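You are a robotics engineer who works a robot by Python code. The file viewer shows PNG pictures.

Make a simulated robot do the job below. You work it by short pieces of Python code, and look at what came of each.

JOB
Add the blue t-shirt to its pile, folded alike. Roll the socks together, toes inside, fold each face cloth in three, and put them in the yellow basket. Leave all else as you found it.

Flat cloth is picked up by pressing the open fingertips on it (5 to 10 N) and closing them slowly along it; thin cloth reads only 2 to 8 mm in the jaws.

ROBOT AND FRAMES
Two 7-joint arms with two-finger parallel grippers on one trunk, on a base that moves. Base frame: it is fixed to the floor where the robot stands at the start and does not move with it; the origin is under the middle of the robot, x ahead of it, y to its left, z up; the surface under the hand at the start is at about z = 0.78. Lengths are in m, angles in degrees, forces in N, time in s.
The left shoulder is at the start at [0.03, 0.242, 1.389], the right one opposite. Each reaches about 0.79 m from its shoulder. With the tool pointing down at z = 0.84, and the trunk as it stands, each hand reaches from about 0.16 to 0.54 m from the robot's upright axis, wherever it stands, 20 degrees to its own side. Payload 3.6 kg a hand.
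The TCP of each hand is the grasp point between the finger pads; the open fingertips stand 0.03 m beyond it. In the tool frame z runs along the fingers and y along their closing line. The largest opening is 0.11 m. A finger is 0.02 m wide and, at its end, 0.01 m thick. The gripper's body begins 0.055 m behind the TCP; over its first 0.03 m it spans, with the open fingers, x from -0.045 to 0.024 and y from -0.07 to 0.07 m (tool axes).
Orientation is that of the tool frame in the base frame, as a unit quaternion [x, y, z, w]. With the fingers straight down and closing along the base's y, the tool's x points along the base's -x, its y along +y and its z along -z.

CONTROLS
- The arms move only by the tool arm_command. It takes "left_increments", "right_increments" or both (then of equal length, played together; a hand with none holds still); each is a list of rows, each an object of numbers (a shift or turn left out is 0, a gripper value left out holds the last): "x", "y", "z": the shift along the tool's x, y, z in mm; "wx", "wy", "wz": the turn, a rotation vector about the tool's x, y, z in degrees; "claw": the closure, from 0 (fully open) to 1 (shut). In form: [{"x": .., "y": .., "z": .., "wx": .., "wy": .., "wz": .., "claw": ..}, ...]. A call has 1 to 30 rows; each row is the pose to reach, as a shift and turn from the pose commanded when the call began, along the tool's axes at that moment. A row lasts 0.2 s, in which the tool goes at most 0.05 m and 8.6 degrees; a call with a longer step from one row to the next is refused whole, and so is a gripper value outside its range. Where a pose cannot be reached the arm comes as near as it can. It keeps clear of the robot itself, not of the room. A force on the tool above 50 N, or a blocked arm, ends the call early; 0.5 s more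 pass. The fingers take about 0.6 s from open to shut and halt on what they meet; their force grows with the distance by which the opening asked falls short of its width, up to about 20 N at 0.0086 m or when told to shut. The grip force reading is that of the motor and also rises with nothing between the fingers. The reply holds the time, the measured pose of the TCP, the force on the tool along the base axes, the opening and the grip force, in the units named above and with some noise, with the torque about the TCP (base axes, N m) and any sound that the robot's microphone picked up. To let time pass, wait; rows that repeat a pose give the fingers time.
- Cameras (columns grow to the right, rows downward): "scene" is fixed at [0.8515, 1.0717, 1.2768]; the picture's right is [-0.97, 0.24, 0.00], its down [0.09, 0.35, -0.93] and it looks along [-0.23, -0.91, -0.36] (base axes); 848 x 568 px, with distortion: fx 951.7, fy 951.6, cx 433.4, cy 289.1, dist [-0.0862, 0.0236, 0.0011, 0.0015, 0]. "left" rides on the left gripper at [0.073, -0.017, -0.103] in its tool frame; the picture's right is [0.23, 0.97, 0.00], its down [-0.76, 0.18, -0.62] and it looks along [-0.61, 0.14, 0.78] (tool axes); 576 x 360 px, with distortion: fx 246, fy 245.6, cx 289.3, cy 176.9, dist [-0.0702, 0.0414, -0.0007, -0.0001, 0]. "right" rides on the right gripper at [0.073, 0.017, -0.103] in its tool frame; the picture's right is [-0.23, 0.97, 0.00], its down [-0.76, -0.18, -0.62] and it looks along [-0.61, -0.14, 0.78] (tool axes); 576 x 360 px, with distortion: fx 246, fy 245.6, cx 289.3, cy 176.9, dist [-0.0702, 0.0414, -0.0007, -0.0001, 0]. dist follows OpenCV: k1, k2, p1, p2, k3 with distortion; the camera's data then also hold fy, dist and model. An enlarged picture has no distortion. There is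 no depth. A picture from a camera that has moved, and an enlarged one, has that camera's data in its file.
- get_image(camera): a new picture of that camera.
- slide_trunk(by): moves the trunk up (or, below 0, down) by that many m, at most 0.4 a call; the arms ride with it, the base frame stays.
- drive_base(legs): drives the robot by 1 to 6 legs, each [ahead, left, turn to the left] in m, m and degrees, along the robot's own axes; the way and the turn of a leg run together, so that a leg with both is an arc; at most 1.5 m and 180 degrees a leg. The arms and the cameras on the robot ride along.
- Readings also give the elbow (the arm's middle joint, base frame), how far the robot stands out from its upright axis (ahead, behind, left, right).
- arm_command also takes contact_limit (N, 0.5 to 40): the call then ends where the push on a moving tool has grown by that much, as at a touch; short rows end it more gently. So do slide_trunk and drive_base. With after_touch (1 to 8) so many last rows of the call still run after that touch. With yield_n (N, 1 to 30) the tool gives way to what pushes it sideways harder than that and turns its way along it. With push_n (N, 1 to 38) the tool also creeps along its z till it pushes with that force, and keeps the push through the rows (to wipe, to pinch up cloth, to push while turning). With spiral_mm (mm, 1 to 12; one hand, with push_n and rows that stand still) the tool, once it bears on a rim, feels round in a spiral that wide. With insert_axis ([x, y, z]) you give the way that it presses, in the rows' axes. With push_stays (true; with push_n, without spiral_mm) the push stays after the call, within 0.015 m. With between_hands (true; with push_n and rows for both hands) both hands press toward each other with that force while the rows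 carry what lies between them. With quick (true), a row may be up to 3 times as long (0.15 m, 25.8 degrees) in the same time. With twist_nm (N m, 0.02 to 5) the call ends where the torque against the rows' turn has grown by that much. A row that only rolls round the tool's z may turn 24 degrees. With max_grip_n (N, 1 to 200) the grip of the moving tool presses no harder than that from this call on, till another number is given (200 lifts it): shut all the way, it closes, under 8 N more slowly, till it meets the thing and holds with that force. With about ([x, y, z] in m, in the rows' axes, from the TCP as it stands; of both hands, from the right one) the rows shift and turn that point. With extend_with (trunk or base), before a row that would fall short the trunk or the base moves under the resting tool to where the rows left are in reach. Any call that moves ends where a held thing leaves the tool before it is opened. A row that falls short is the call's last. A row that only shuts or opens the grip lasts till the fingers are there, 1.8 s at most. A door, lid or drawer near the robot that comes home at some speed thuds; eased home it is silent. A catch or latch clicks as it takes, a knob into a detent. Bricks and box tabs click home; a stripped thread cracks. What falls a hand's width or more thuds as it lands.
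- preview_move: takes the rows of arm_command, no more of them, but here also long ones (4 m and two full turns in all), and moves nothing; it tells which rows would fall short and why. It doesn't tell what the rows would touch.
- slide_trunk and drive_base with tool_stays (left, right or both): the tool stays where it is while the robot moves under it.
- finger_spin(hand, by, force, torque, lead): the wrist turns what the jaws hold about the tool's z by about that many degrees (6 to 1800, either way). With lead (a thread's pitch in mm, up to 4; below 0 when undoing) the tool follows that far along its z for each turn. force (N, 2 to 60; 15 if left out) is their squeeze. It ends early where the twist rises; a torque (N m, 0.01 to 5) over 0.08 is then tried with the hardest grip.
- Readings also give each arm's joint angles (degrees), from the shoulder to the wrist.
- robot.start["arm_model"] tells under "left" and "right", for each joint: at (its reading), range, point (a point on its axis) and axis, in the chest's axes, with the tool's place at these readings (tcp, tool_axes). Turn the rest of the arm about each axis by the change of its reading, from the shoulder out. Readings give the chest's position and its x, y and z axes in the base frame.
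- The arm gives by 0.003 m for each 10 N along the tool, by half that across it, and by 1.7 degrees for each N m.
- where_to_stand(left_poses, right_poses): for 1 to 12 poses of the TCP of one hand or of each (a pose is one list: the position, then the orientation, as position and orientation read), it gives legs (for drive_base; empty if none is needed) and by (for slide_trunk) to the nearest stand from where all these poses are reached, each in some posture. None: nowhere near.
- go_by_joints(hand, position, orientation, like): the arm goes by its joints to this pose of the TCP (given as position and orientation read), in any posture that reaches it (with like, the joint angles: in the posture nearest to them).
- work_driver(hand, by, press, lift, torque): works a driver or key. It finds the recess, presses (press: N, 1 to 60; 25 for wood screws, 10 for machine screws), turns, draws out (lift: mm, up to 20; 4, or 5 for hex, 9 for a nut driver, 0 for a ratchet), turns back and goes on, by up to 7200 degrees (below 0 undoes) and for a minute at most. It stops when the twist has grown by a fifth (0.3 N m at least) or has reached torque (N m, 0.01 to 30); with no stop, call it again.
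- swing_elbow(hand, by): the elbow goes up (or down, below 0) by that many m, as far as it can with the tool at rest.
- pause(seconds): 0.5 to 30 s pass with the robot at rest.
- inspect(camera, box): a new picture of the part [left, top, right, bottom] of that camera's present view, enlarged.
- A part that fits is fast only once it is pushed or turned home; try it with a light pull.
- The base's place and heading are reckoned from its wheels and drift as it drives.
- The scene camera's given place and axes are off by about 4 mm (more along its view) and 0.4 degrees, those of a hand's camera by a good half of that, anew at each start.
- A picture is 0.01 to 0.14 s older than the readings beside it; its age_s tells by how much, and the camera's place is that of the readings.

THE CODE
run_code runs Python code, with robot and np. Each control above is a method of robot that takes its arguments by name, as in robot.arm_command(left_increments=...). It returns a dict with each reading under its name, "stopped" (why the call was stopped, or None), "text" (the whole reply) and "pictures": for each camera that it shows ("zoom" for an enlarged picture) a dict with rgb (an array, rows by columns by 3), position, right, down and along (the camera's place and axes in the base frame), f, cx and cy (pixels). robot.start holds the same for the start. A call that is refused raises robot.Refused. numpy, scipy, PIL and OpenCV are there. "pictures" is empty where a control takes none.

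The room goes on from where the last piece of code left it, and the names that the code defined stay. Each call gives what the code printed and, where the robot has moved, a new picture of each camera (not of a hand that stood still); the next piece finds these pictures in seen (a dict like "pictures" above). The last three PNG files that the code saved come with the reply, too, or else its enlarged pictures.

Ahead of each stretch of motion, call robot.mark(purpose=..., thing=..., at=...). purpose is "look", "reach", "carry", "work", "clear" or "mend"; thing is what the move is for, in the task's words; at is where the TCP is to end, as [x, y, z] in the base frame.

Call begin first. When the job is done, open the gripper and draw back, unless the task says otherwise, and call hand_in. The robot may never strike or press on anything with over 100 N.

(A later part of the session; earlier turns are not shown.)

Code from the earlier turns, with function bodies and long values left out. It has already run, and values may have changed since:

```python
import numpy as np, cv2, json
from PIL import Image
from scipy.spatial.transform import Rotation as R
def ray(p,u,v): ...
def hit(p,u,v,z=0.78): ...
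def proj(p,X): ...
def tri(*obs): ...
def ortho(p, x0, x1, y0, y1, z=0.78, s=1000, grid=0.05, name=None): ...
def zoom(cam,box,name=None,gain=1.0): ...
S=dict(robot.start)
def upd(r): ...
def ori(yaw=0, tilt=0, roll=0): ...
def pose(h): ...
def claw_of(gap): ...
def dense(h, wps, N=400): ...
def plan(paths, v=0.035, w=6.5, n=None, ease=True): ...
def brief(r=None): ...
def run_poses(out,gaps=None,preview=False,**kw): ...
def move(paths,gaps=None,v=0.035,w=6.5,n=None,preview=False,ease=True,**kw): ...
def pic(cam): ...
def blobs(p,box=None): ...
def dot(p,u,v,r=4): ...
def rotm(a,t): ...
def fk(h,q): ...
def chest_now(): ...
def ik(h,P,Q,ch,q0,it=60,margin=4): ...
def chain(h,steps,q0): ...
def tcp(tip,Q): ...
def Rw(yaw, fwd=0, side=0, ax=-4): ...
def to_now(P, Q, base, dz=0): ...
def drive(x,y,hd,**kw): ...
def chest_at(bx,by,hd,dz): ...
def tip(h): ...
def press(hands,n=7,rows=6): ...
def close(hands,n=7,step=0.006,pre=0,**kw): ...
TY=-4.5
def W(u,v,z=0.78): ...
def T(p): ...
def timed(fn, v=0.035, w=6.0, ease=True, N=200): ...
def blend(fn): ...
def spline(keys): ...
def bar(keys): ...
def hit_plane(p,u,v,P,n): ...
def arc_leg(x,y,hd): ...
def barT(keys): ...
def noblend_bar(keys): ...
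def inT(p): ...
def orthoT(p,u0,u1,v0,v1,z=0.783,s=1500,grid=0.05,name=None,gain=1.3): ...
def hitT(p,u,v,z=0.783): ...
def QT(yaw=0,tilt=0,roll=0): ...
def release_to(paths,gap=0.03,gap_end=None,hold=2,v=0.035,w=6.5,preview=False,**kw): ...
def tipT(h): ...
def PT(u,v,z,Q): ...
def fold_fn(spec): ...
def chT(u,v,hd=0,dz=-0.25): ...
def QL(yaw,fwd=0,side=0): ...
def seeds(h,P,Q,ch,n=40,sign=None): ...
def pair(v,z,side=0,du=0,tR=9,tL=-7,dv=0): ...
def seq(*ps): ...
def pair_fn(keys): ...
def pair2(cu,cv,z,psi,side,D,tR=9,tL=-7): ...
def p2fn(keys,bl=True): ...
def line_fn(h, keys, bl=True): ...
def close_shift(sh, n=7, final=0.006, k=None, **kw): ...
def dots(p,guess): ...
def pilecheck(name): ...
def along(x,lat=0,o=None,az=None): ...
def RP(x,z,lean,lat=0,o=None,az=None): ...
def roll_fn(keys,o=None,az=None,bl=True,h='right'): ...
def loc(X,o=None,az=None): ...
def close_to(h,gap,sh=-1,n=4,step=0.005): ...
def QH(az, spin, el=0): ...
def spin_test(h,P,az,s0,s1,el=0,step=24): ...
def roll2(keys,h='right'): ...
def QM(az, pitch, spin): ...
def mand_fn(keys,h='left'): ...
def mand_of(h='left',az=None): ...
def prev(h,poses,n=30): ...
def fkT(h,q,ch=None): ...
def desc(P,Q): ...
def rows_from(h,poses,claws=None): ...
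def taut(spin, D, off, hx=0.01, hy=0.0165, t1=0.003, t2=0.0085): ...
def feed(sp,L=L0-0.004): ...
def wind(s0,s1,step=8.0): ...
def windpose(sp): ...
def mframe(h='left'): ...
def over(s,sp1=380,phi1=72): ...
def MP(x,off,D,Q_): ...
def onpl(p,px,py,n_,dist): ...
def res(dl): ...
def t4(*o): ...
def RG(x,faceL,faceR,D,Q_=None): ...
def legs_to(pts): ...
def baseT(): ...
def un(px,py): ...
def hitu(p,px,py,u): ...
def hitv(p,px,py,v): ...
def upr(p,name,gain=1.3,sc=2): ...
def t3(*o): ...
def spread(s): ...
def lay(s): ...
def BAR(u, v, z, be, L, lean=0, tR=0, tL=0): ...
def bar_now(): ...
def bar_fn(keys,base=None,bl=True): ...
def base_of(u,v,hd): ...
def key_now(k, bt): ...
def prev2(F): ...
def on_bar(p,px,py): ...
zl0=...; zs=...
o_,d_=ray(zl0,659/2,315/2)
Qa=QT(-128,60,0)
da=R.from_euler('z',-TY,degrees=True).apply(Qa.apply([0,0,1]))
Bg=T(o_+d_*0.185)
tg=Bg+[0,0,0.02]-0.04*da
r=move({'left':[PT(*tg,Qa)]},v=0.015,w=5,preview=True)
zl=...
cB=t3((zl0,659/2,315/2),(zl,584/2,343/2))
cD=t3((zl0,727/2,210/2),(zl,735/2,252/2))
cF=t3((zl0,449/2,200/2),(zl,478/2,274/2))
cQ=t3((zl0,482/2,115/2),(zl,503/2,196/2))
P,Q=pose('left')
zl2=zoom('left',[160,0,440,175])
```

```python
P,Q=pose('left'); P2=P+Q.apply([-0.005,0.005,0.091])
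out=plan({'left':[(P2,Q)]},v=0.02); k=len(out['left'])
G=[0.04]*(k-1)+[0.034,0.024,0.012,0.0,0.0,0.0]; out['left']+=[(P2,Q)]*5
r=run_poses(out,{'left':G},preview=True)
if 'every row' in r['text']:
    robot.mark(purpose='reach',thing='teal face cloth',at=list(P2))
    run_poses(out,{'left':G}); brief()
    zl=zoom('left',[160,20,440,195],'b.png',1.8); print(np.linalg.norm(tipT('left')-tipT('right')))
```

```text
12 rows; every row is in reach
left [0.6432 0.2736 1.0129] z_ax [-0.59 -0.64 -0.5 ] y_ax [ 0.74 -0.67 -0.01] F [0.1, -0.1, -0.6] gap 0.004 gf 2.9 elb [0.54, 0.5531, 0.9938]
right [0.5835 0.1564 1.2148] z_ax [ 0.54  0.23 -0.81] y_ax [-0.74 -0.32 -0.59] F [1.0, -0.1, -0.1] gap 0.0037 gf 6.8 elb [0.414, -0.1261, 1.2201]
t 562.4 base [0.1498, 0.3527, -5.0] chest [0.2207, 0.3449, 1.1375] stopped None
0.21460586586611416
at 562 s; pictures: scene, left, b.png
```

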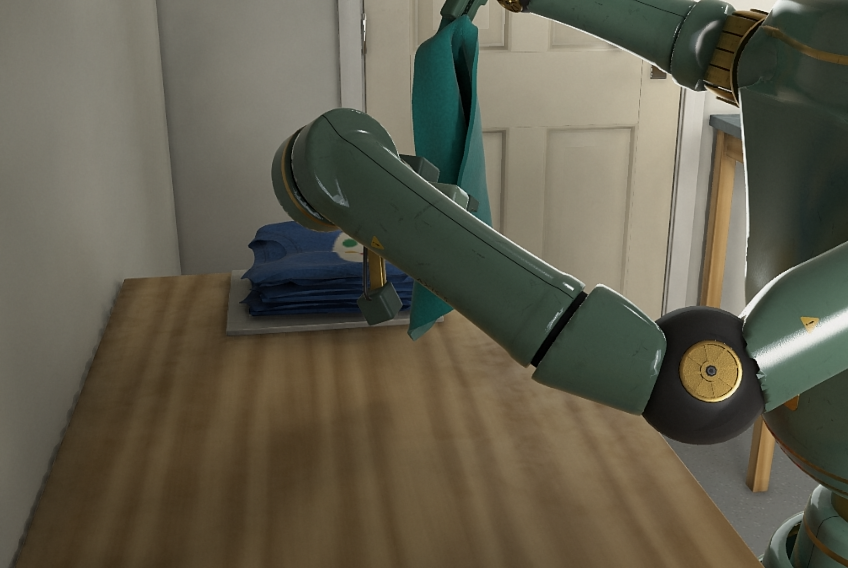

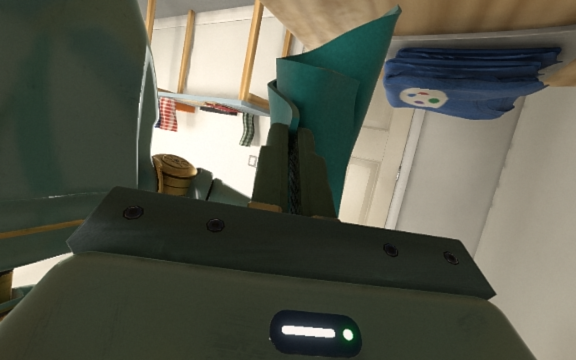

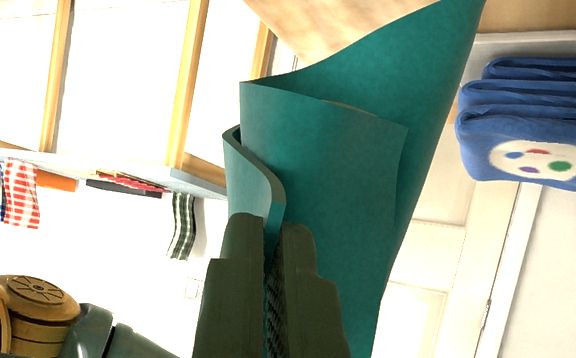

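```python
import inspect as _i
brief(S) if 'brief' in globals() and len(_i.signature(brief).parameters)>0 else None
for c in ['scene','left','right']:
    p=pic(c); Image.fromarray(p['rgb']).save(f'now_{c}.png')
```

```text
left [0.6432 0.2736 1.0129] z_ax [-0.59 -0.64 -0.5 ] y_ax [ 0.74 -0.67 -0.01] F [0.1, -0.1, -0.6] gap 0.004 gf 2.9 elb [0.54, 0.5531, 0.9938]
right [0.5835 0.1564 1.2148] z_ax [ 0.54  0.23 -0.81] y_ax [-0.74 -0.32 -0.59] F [1.0, -0.1, -0.1] gap 0.0037 gf 6.8 elb [0.414, -0.1261, 1.2201]
t 562.4 base [0.1498, 0.3527, -5.0] chest [0.2207, 0.3449, 1.1375] stopped None
at 562 s; pictures: now_scene.png, now_left.png, now_right.png
```

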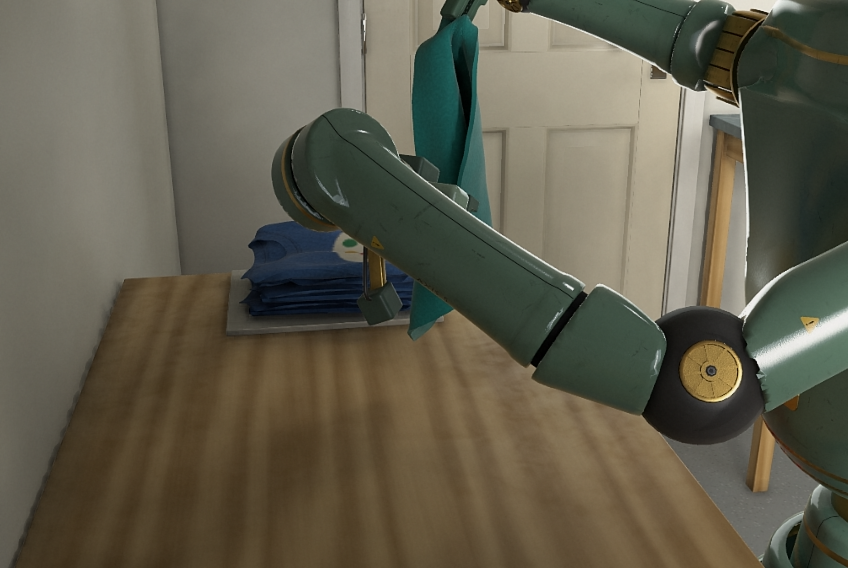

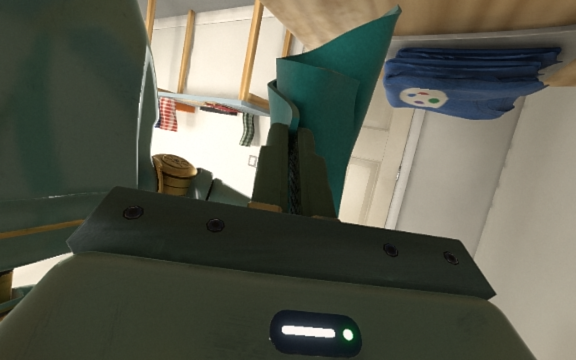

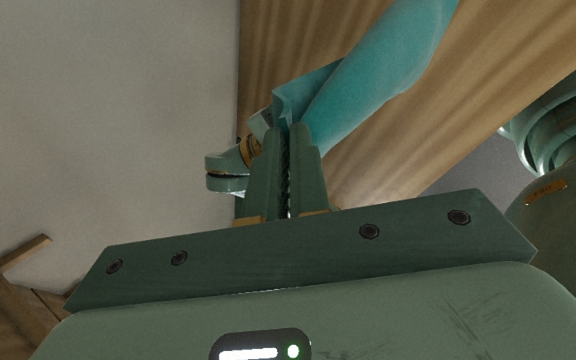

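```python
for a in [(118,0,-36),(90,0,0),(-128,60,0),(-90,12,0)]:
    q=QT(*a); Z=R.from_euler('z',-TY,degrees=True)
    print(a,'x',Z.apply(q.apply([1,0,0])).round(2),'y',Z.apply(q.apply([0,1,0])).round(2),'z',Z.apply(q.apply([0,0,1])).round(2))
zoom('left',[200,0,440,200],'zl.png',1.5); zoom('right',[200,0,480,200],'zr.png',1.3); zoom('scene',[330,0,560,360],'zs.png',1.5)
print(tipT('left'),tipT('right'))
```

```text
(118, 0, -36) x [ 0.47 -0.88  0.  ] y [-0.71 -0.38 -0.59] z [ 0.52  0.28 -0.81]
(90, 0, 0) x [-0. -1.  0.] y [-1.  0.  0.] z [ 0.  0. -1.]
(-128, 60, 0) x [ 0.31  0.39 -0.87] y [ 0.79 -0.62  0.  ] z [-0.53 -0.68 -0.5 ]
(-90, 12, 0) x [-0.    0.98 -0.21] y [ 1. -0.  0.] z [ 0.   -0.21 -0.98]
[0.6037 0.3027 0.998 ] [0.5851 0.2098 1.1906]
at 562 s; pictures: zl.png, zr.png, zs.png
```

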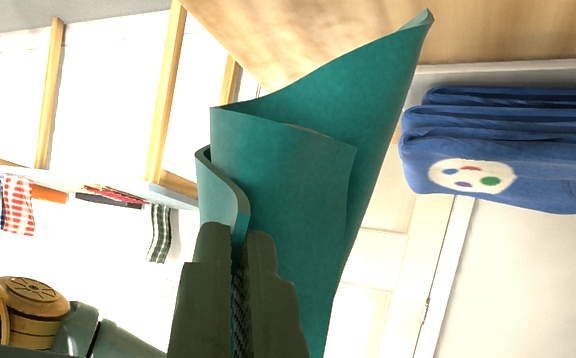

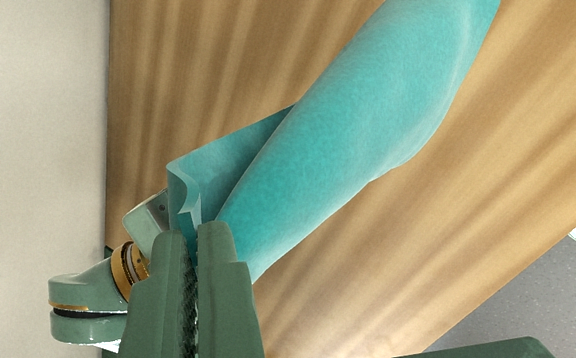

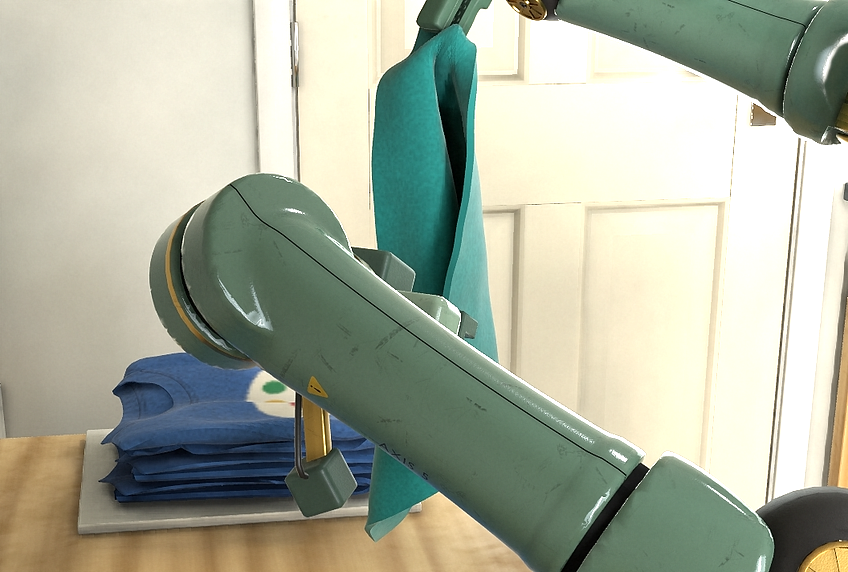

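```python
a0,b0=tipT('left'),tipT('right'); m0=(a0+b0)/2; d0=a0-b0; L0=np.linalg.norm(d0); d0/=L0
m1=np.array([0.53,0.36,1.078]); d1=np.array([0,1.,0]); L1=0.218
ax=np.cross(d0,d1); an=np.arcsin(np.linalg.norm(ax)) if d0@d1>0 else np.pi-np.arcsin(np.linalg.norm(ax)); ax/=np.linalg.norm(ax)
def spread(s):
    m=m0+(m1-m0)*s+np.array([0,0,0.012])*np.sin(np.pi*s); d=R.from_rotvec(ax*an*s).apply(d0); L=L0+(L1-L0)*s
    l=m+d*L/2; r=m-d*L/2
    return {'left':PT(*l,QT(-128+38*s,60-48*s,0)),'right':PT(*r,QT(118-28*s,6*s,-36+36*s))}
out=timed(blend(spread),v=0.025,w=4.5)
r=run_poses(out,preview=True)
if 'every row' in r['text']:
    robot.mark(purpose='work',thing='teal face cloth (spread it between both hands)',at=list(map(float,out['left'][-1][0])))
    run_poses(out); brief()
    print(tipT('left'),tipT('right'))
```

```text
16 rows; every row is in reach
left [0.5659 0.4334 1.1066] z_ax [-0.01 -0.21 -0.98] y_ax [ 1.   -0.08  0.01] F [-0.1, -0.4, -0.1] gap 0.004 gf 2.3 elb [0.54, 0.726, 1.157]
right [0.5472 0.2052 1.1083] z_ax [ 0.    0.11 -0.99] y_ax [-1.    0.07  0.01] F [-0.2, -0.6, 0.1] gap 0.0037 gf 6.1 elb [0.448, -0.0811, 1.24]
t 566.1 base [0.1498, 0.3527, -5.0] chest [0.2208, 0.3451, 1.1369] stopped None
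[0.5304 0.4703 1.0772] [0.5292 0.2507 1.0785]
at 566 s; pictures: scene, right, left
```

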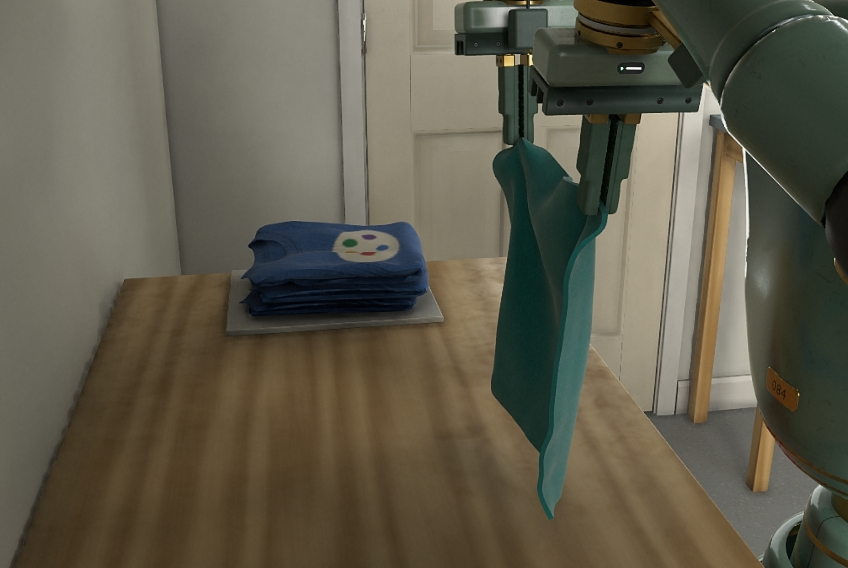

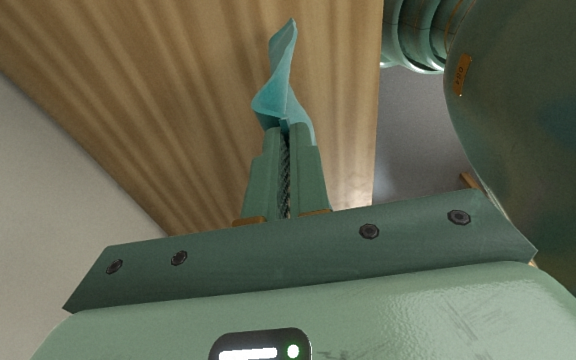

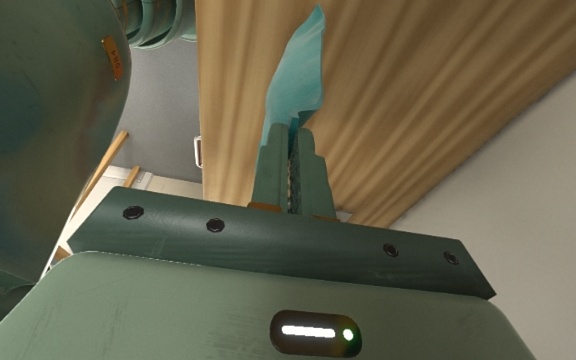

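```python
zs=zoom('scene',[420,100,680,280],'zs.png',1.7); zl=zoom('left',[200,0,400,160],'zl.png',1.2); zr=zoom('right',[190,0,390,160],'zr.png',1.2)
ps=seen['scene']
for px in [(551,518),(492,394),(493,155),(606,212)]:
    print(px,hitu(ps,*px,0.53).round(3))
t3((ps,551,518),(seen['right'],293,19))
t3((ps,492,394),(seen['left'],320,5))
```

```text
(551, 518) [0.53  0.41  0.758]
(492, 394) [0.53  0.161 0.762]
(493, 155) [0.53  0.138 1.043]
(606, 212) [0.53  0.501 1.083]
[0.501 0.277 0.664] rel [-0.028  0.026 -0.414] 0.0133
[0.577 0.493 0.926] rel [ 0.048  0.243 -0.152] 0.0325
at 571 s; pictures: zs.png, zl.png, zr.png
```

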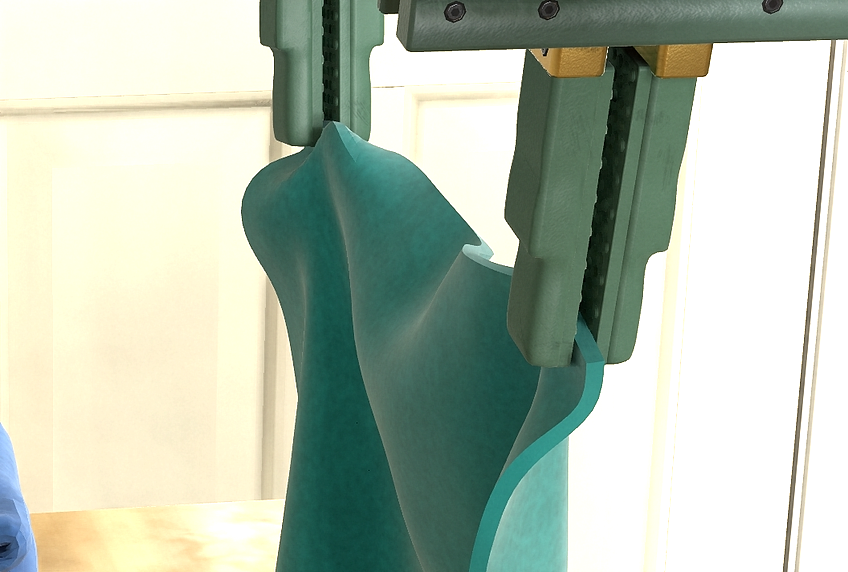

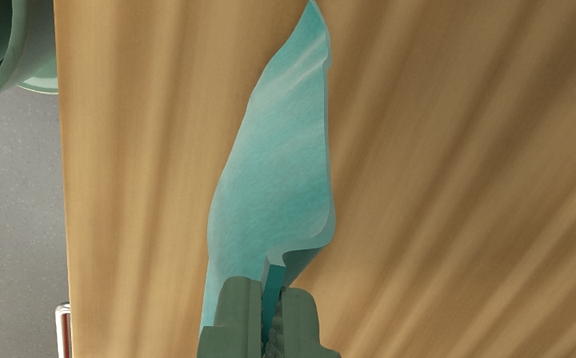

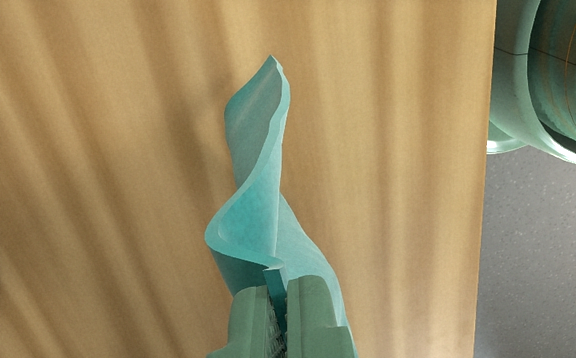

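```python
bn=bar_now(); print(np.round(bn,3))
keys=[[0.53,0.3605,1.078,0,0.2196,0,6,12],[0.492,0.36,1.074,0,0.248,0,12,14]]
out=timed(bar_fn(keys),v=0.014,w=3)
r=run_poses(out,preview=True)
if 'every row' in r['text']:
    robot.mark(purpose='work',thing='teal face cloth (draw its top edge straight)',at=list(map(float,out['left'][-1][0])))
    run_poses(out); brief()
    print(tipT('left'),tipT('right'))
    zs=zoom('scene',[440,80,740,300],'zs.png',1.7)
```

```text
[ 0.53   0.361  1.078 -0.311  0.22 ]
5 rows; every row is in reach
left [0.5286 0.4511 1.1026] z_ax [-0.02 -0.25 -0.97] y_ax [ 1.   -0.08 -0.  ] F [-0.4, -3.3, -0.3] gap 0.0037 gf 2.4 elb [0.526, 0.7509, 1.1481]
right [0.5079 0.192  1.1022] z_ax [ 0.02  0.21 -0.98] y_ax [-1.    0.08  0.  ] F [-0.2, 2.2, 0.5] gap 0.0037 gf 6.4 elb [0.422, -0.1181, 1.2229]
t 572.8 base [0.1498, 0.3527, -5.0] chest [0.2208, 0.3453, 1.1372] stopped None
[0.4914 0.4838 1.0735] [0.4913 0.2375 1.0729]
at 574 s; pictures: scene, right, left, zs.png
```

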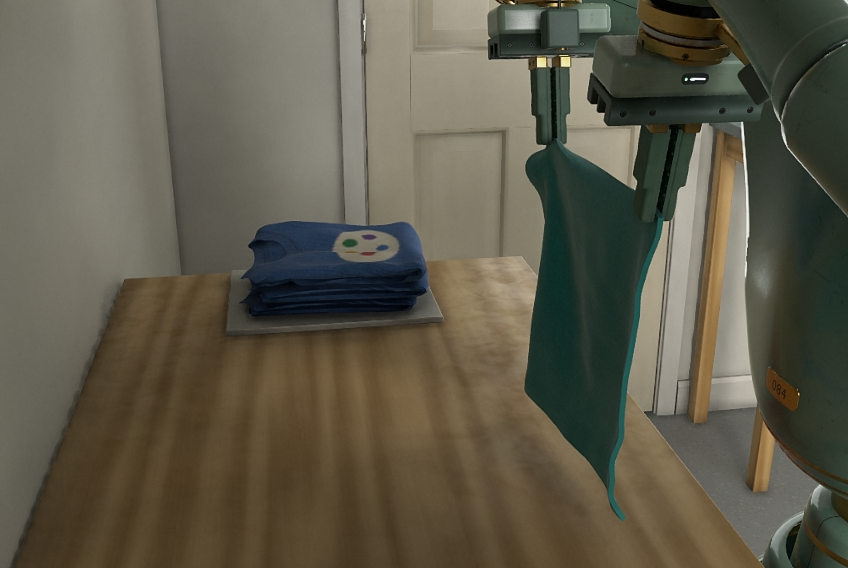

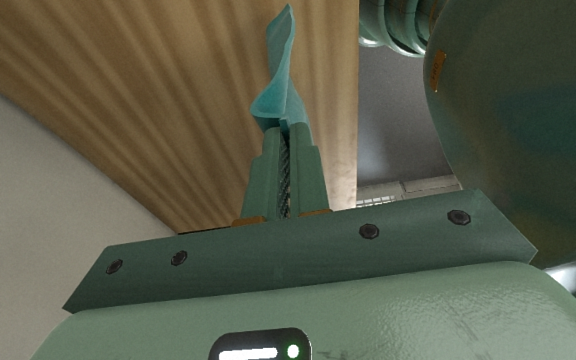

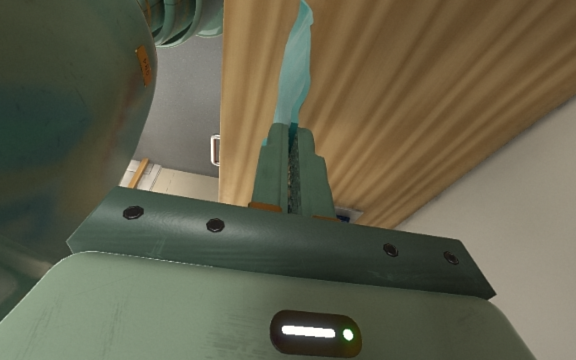

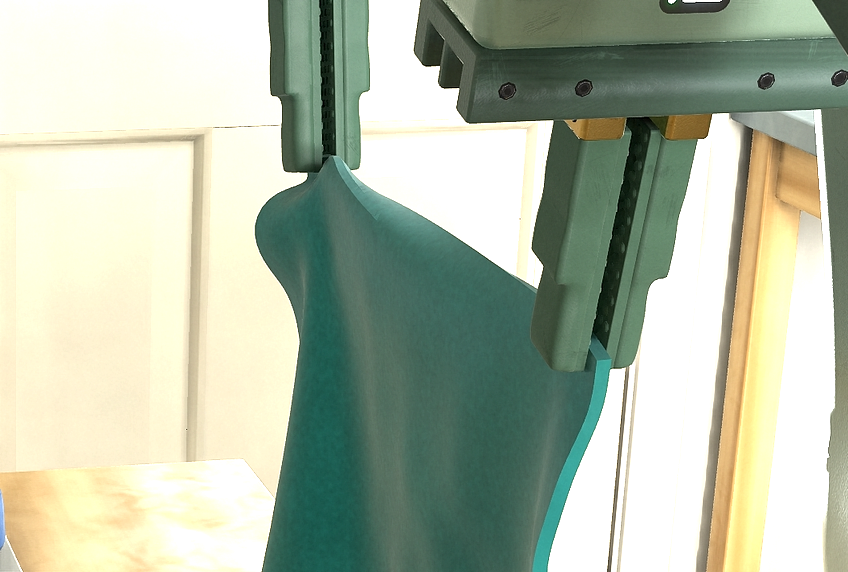

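```python
L=0.243
keys=[[0.4913,0.3606,1.073,0,0.2463,0,12,14],[0.480,0.36,1.047,0,L,0,15,14],[0.52,0.36,1.012,0,L,0,18,14],[0.59,0.36,0.945,0,L,0,21,14],[0.67,0.36,0.862,0,L,-2,24,14],[0.722,0.36,0.806,0,L,-5,25,14],[0.733,0.36,0.792,0,L,-5,25,14]]
out=timed(bar_fn(keys),v=0.024,w=4)
r=run_poses(out,preview=True)
if 'every row' in r['text']:
    robot.mark(purpose='work',thing='teal face cloth (lay it flat on the table)',at=list(map(float,out['left'][-1][0])))
    run_poses(out); brief()
    print(tipT('left'),tipT('right'))
```

```text
19 rows; every row is in reach
left [0.7723 0.4297 0.8207] z_ax [-0.11 -0.23 -0.97] y_ax [ 0.99 -0.1  -0.09] F [-0.3, -0.7, 0.0] gap 0.0037 gf 2.2 elb [0.5348, 0.6039, 0.9819]
right [0.7523 0.1654 0.8203] z_ax [-0.05  0.43 -0.9 ] y_ax [-1.    0.04  0.08] F [-0.5, -0.2, 0.3] gap 0.0037 gf 5.7 elb [0.4911, -0.0112, 1.0299]
t 580.0 base [0.1498, 0.3527, -5.0] chest [0.2208, 0.3451, 1.1371] stopped None
[0.7335 0.4819 0.7917] [0.7344 0.2366 0.7932]
at 580 s; pictures: scene, right, left
```

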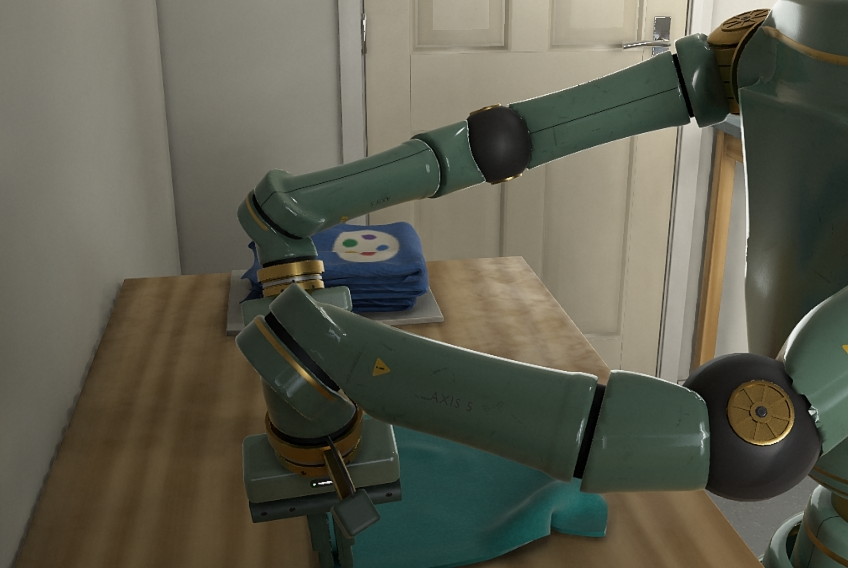

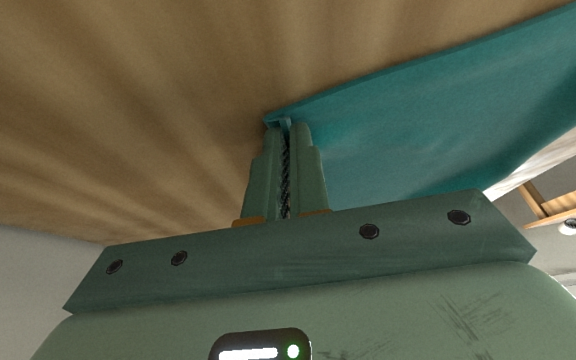

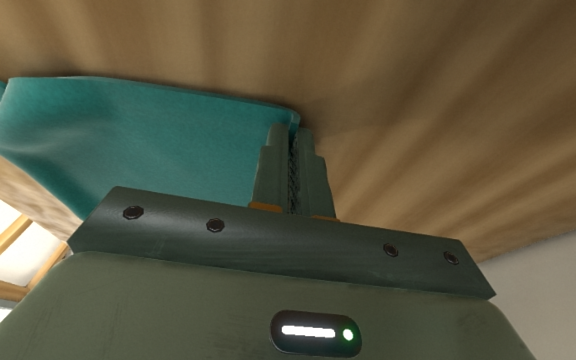

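```python
zs=zoom('scene',[400,400,650,568],'zs.png',1.9)
orthoT(seen['scene'],0.38,0.80,0.1,0.58,0.784,s=1600,name='os.png',gain=1.8)
zl=zoom('left',[0,40,200,200],'zl.png',1.5)
```

```text
at 580 s; pictures: zs.png, os.png, zl.png
```

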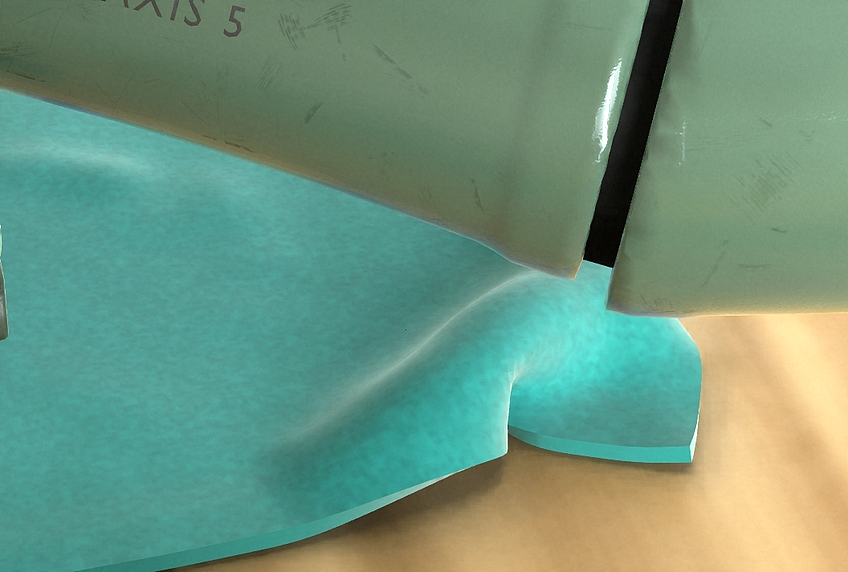

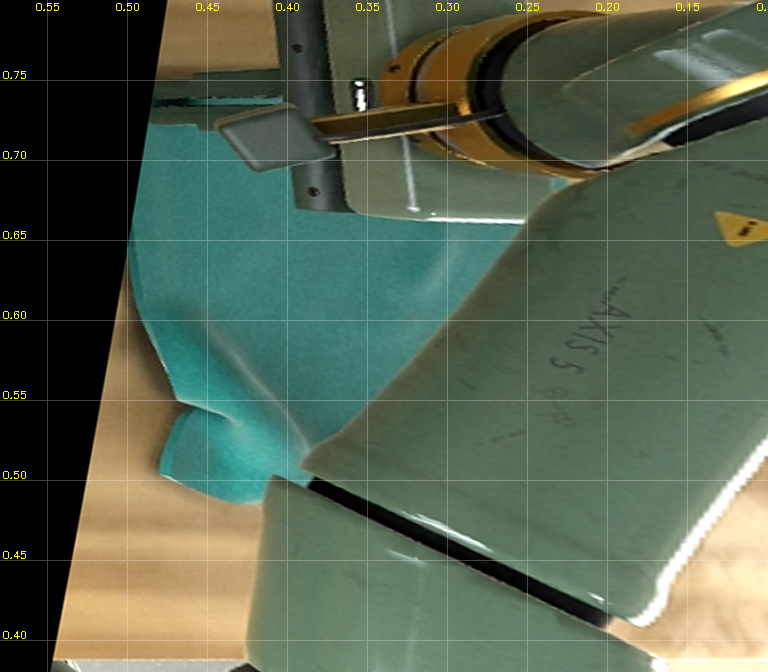

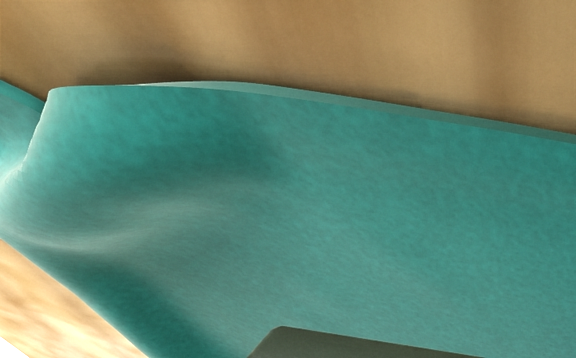

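```python
keys=[[0.734,0.3593,0.7925,0,0.2453,-5,25,14],[0.752,0.362,0.795,0,L,3,22,14],[0.774,0.366,0.793,-1,L,12,20,14]]
out=timed(bar_fn(keys),v=0.012,w=3)
r=run_poses(out,preview=True)
if 'every row' in r['text']:
    robot.mark(purpose='work',thing='teal face cloth (draw it flat)',at=list(map(float,out['left'][-1][0])))
    run_poses(out); brief()
    print(tipT('left'),tipT('right'))
    orthoT(pic('scene'),0.38,0.80,0.1,0.58,0.784,s=1600,name='os.png',gain=1.8)
```

```text
9 rows; every row is in reach
left [0.807  0.4326 0.8228] z_ax [ 0.19 -0.26 -0.95] y_ax [ 0.98 -0.04  0.21] F [-0.3, -0.4, 0.3] gap 0.0037 gf 2.5 elb [0.5213, 0.624, 0.9631]
right [0.7819 0.1744 0.821 ] z_ax [ 0.24  0.31 -0.92] y_ax [-0.97  0.16 -0.2 ] F [-0.1, -0.7, 0.4] gap 0.0037 gf 6.5 elb [0.484, -0.0251, 1.028]
t 582.3 base [0.1498, 0.3527, -5.0] chest [0.2209, 0.3451, 1.137] stopped None
[0.7768 0.4872 0.7944] [0.7723 0.245  0.7934]
at 582 s; pictures: scene, right, left, os.png
```

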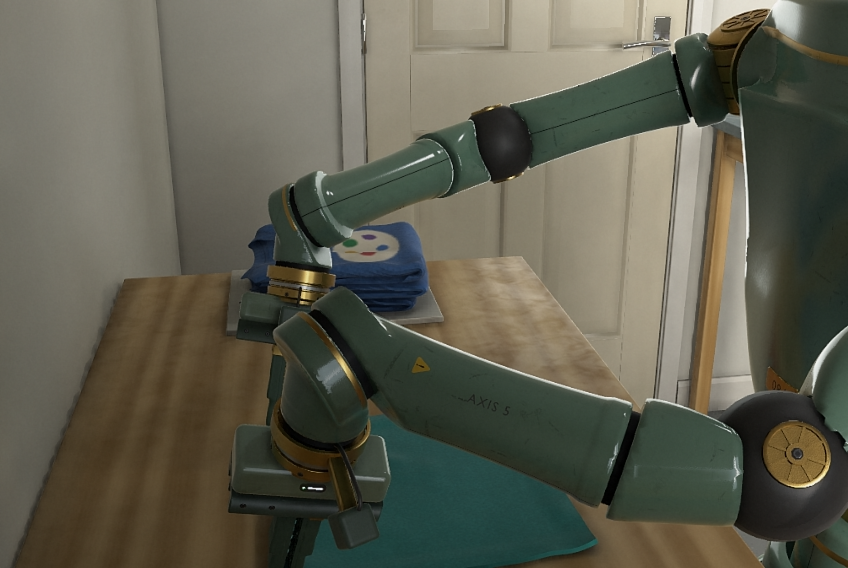

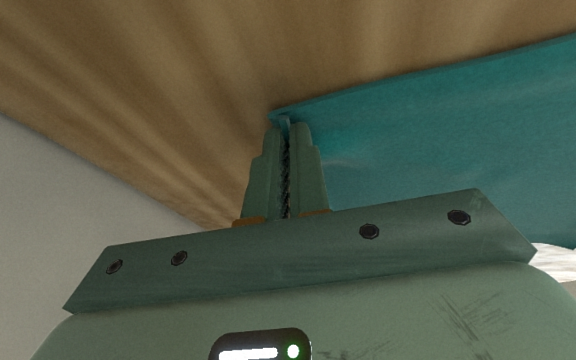

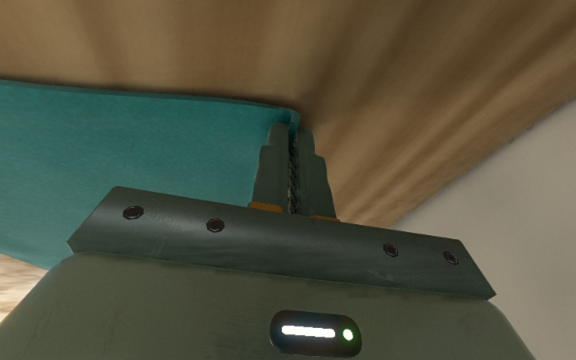

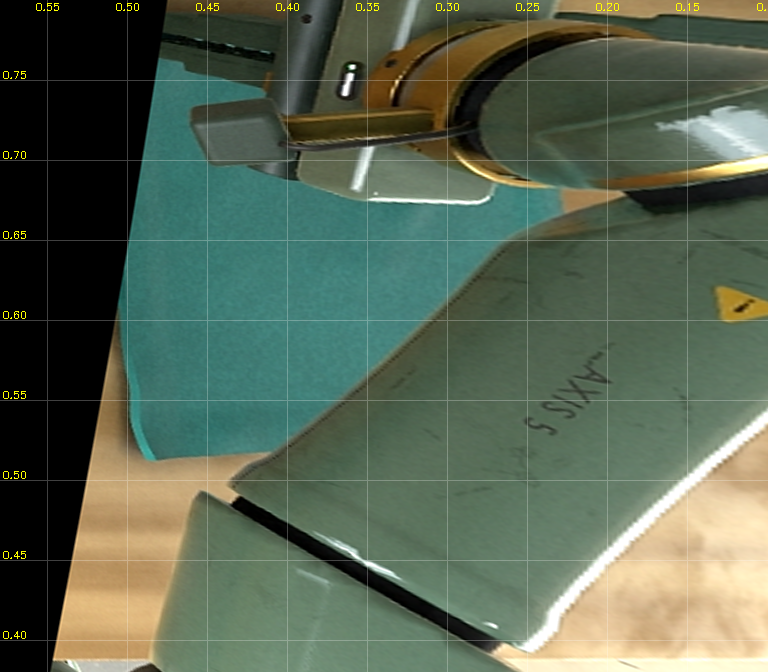

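```python
ks=[BAR(0.797,0.366,0.796,-1,0.247,15,18,13),BAR(0.803,0.366,0.825,-1,0.25,17,12,10),BAR(0.76,0.366,0.885,0,0.25,8,4,4),BAR(0.70,0.366,0.90,0,0.24,0,0,0)]
paths={h:[k[h] for k in ks] for h in ('left','right')}
r=release_to(paths,gap=0.03,gap_end=0.04,hold=2,v=0.025,w=4.5,preview=True)
if 'every row' in r['text']:
    robot.mark(purpose='reach',thing='teal face cloth (let go of the corners, go to its third line)',at=list(map(float,paths['left'][-1][0])))
    release_to(paths,gap=0.03,gap_end=0.04,hold=2,v=0.025,w=4.5); brief()
    pl,pr,ps=pic('left'),pic('right'),pic('scene')
    orthoT(pl,0.45,0.85,0.16,0.58,0.786,s=1800,name='ol.png',gain=1.3)
    orthoT(pr,0.45,0.85,0.16,0.58,0.786,s=1800,name='or.png',gain=1.3)
    orthoT(ps,0.45,0.85,0.16,0.58,0.786,s=1800,name='os.png',gain=1.8)
```

```text
12 rows; every row is in reach
left [0.7357 0.4302 0.9295] z_ax [-0.    0.01 -1.  ] y_ax [ 1.   -0.08 -0.  ] F [-0.2, -0.4, 0.3] gap 0.04 gf 0.0 elb [0.5528, 0.6358, 1.0311]
right [0.7171 0.1898 0.9294] z_ax [ 0.  0. -1.] y_ax [-1.    0.08  0.  ] F [-0.6, -0.5, -0.2] gap 0.0404 gf 0.0 elb [0.5089, -0.012, 1.1168]
t 585.5 base [0.1498, 0.3527, -5.0] chest [0.221, 0.3449, 1.1369] stopped None
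at 585 s; pictures: scene, right, left, ol.png, or.png, os.png
```

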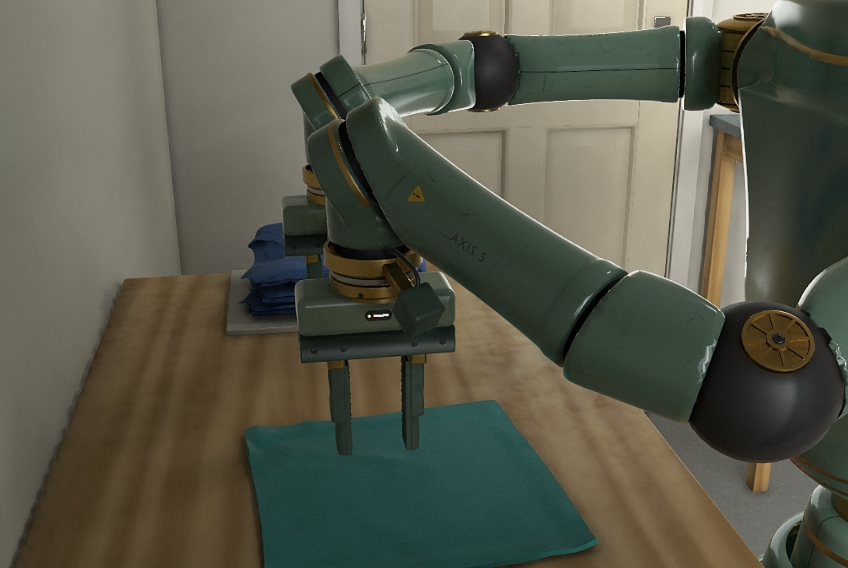

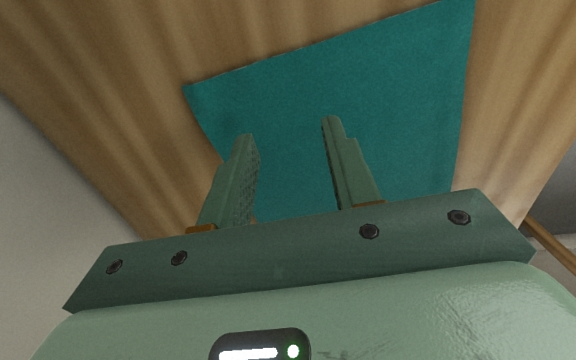

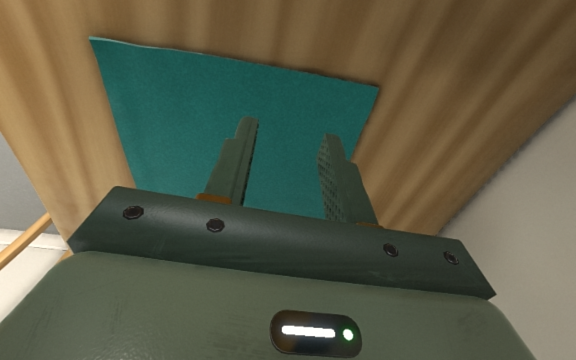

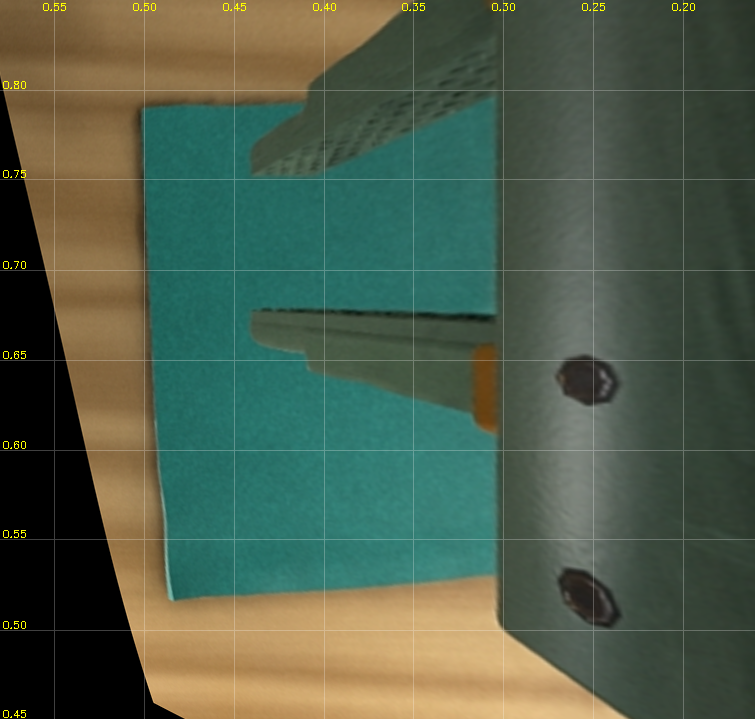

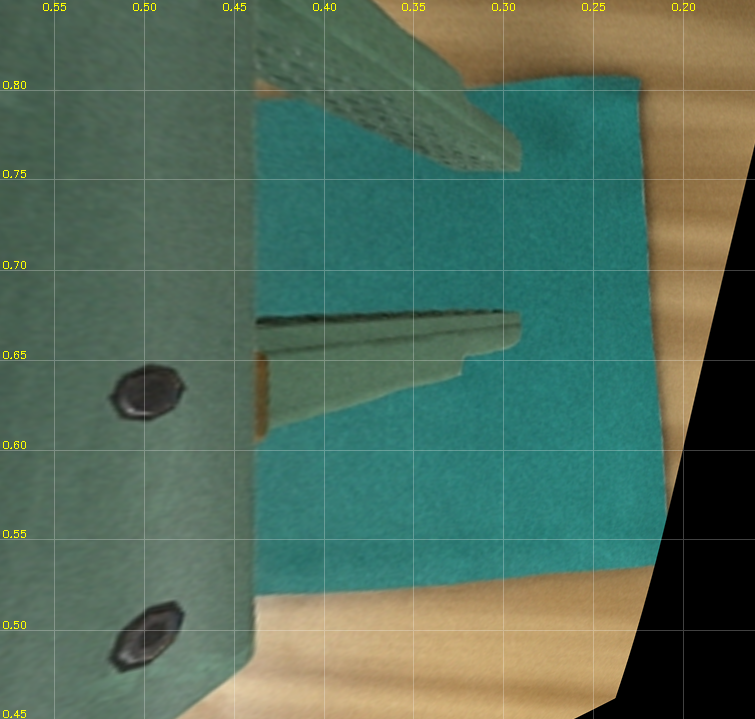

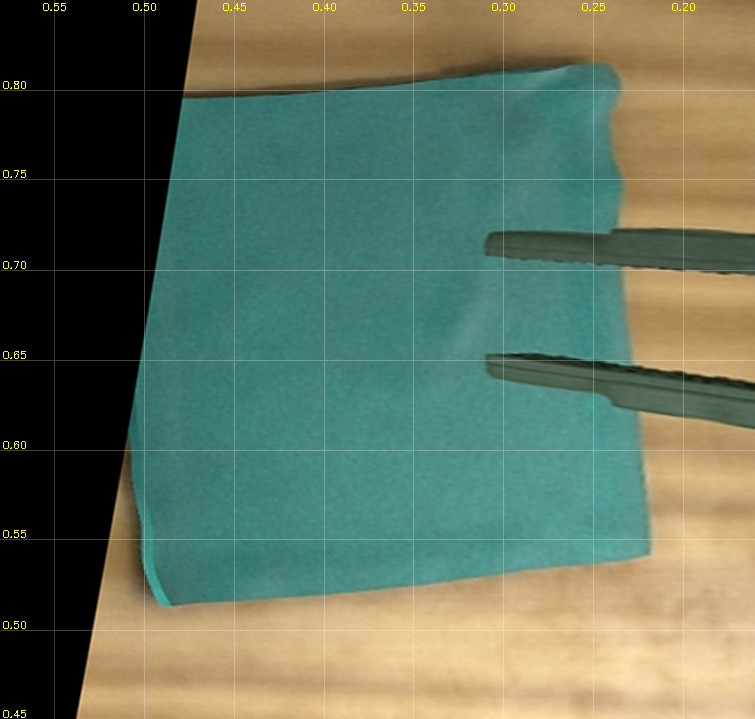

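```python
k0=bar_now()
keys=[[k0[0],k0[1],k0[2],k0[3],k0[4],0,0,0],[0.710,0.359,0.83,3,0.238,0,0,0],[0.7117,0.358,0.792,3.5,0.2375,0,0,0]]
out=timed(bar_fn(keys),v=0.025,w=4)
r=run_poses(out,preview=True)
if 'every row' in r['text']:
    robot.mark(purpose='reach',thing='teal face cloth (third line, both ends)',at=list(map(float,out['left'][-1][0])))
    run_poses(out,{'left':0.04,'right':0.04}); 
    press(['left','right'],6); brief(); print(tipT('left'),tipT('right'))
    close_shift({'left':0,'right':0},n=6,final=0.009); brief(); print(tipT('left'),tipT('right'))
```

```text
7 rows; every row is in reach
left [0.7395 0.419  0.8118] z_ax [-0. -0. -1.] y_ax [ 1.   -0.02 -0.  ] F [-0.4, 0.2, 7.0] gap 0.0399 gf 0.1 elb [0.5251, 0.609, 0.9659]
right [0.7354 0.1827 0.8122] z_ax [ 0.  0. -1.] y_ax [-1.    0.02 -0.  ] F [0.7, -1.5, 3.9] gap 0.0404 gf 0.1 elb [0.505, 0.0121, 1.0472]
t 588.8 base [0.1498, 0.3527, -5.0] chest [0.22, 0.3449, 1.1374] stopped None
[0.7043 0.4757 0.7818] [0.7188 0.2399 0.7822]
left [0.7414 0.4192 0.8116] z_ax [-0. -0. -1.] y_ax [ 1.   -0.02 -0.  ] F [-1.5, 0.1, 6.2] gap 0.0043 gf 20.2 elb [0.5249, 0.6081, 0.966]
right [0.7336 0.1825 0.8124] z_ax [ 0.01  0.   -1.  ] y_ax [-1.    0.02 -0.01] F [1.3, -1.7, 5.1] gap 0.0043 gf 19.8 elb [0.5039, 0.009, 1.046]
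t 591.7 base [0.1498, 0.3527, -5.0] chest [0.2201, 0.3449, 1.1372] stopped None
[0.7061 0.476  0.7816] [0.7172 0.2396 0.7824]
at 592 s; pictures: scene, right, left
```

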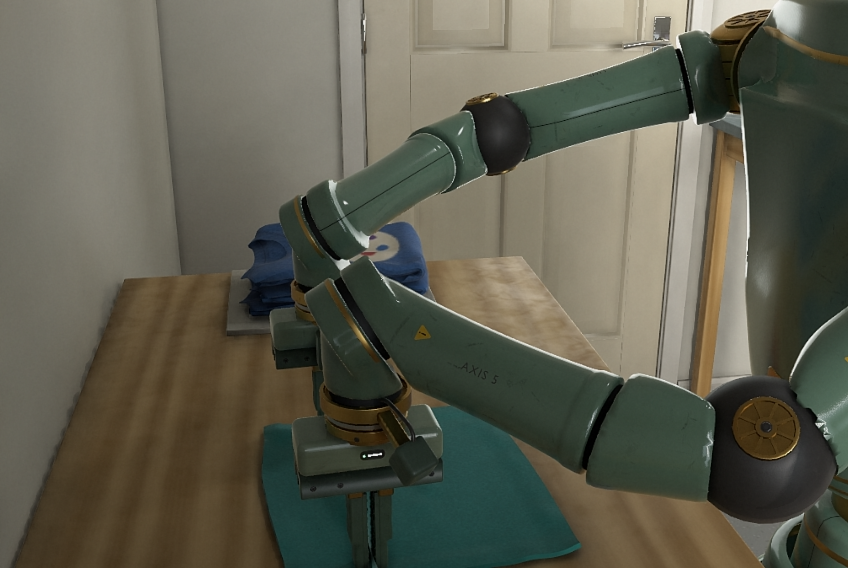

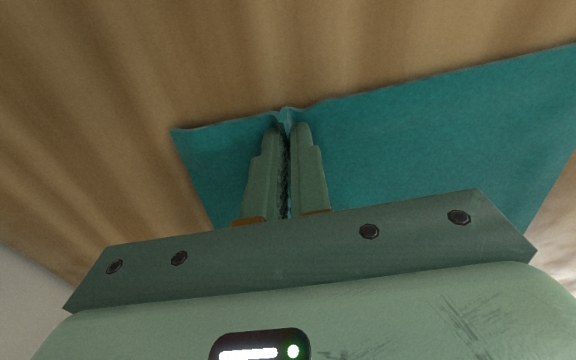

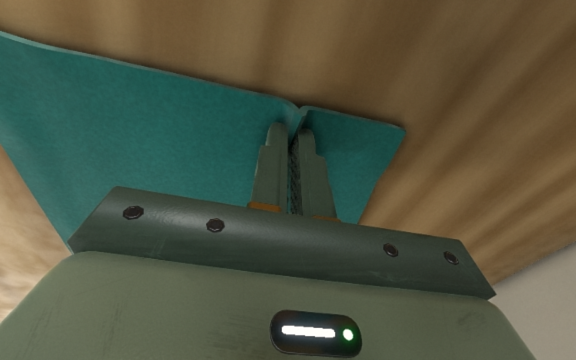

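```python
vb=1.003; zf=0.785; uc=0.66; L=0.235
def foldkeys(vb,zf,uc,sg,L=0.235,tR=-6):
    # sg=+1: bottom edge on the -v side, hands first go +v ; sg=-1 mirror
    A=[(-0.008,0.225,0),(0,0.183,0),(0.028,0.158,0),(0.06,0.127,0),(0.083,0.10,0),(0.087,0.076,0)]
    B=[(0.087,0.076,0),(0.082,0.071,3),(0.06,0.061,8),(0.034,0.043,13),(0.012,0.022,16)]
    f=lambda K:[[uc,vb+sg*o,zf+h,90,L,-sg*le,tR,0] for o,h,le in K]
    return f(A),f(B)
KA,KB=foldkeys(vb,zf,uc,-1)
allk=[[uc,vb,1.07,90,L,0,-6,0]]+KA+KB[1:]
for bt in [(0.11,0.94,12),(0.11,0.93,8),(0.11,0.92,12),(0.12,0.95,8),(0.11,0.90,16),(0.12,0.96,5)]:
    kn=[key_now(k,bt) for k in allk]
    k0=bar_now()+[0,0,0]
    pre=[[k0[0]+(kn[0][0]-k0[0])*a,k0[1]+(kn[0][1]-k0[1])*a,k0[2]+(kn[0][2]-k0[2])*min(1,2*a),k0[3]+(kn[0][3]-k0[3])*a,L,0,-6*a,0] for a in (0.2,0.4,0.6,0.8)]
    print(bt,np.round(kn[0],3),prev2([BAR(*k) for k in pre+kn])[:300])
```

```text
(0.11, 0.94, 12) [ 0.673  0.305  1.07  77.5    0.235  0.    -6.     0.   ] every row is in reach
(0.11, 0.93, 8) [ 0.677  0.354  1.07  81.5    0.235  0.    -6.     0.   ] right hand would fall short: row 3, 4, 5, 6, 7 (row 3: the arm is stretched; short by 0.01 m and 2.0 degrees; another posture of the arm reaches the last pose; with extend_with the robot looks for a place from which the rows are in reach)
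(0.11, 0.92, 12) [ 0.677  0.325  1.07  77.5    0.235  0.    -6.     0.   ] right hand would fall short: row 4, 5, 6 (row 4: the arm is stretched; short by 0.012 m and 7.0 degrees; another posture of the arm reaches the last pose; with extend_with the robot looks for a place from which the rows are in reach)
(0.12, 0.95, 8) [ 0.664  0.336  1.07  81.5    0.235  0.    -6.     0.   ] right hand would fall short: row 5 (row 5: the arm is stretched; short by 0.028 m and 16.0 degrees; another posture of the arm reaches the last pose; with extend_with the robot looks for a place from which the rows are in reach)
(0.11, 0.9, 16) [ 0.679  0.306  1.07  73.5    0.235  0.    -6.     0.   ] every row is in reach
(0.12, 0.96, 5) [ 0.664  0.354  1.07  84.5    0.235  0.    -6.     0.   ] right hand would fall short: row 4, 5, 6 (row 4: the arm is stretched; short by 0.026 m and 14.0 degrees; another posture of the arm reaches the last pose; with extend_with the robot looks for a place from which the rows are in reach)
at 592 s; pictures: scene
```

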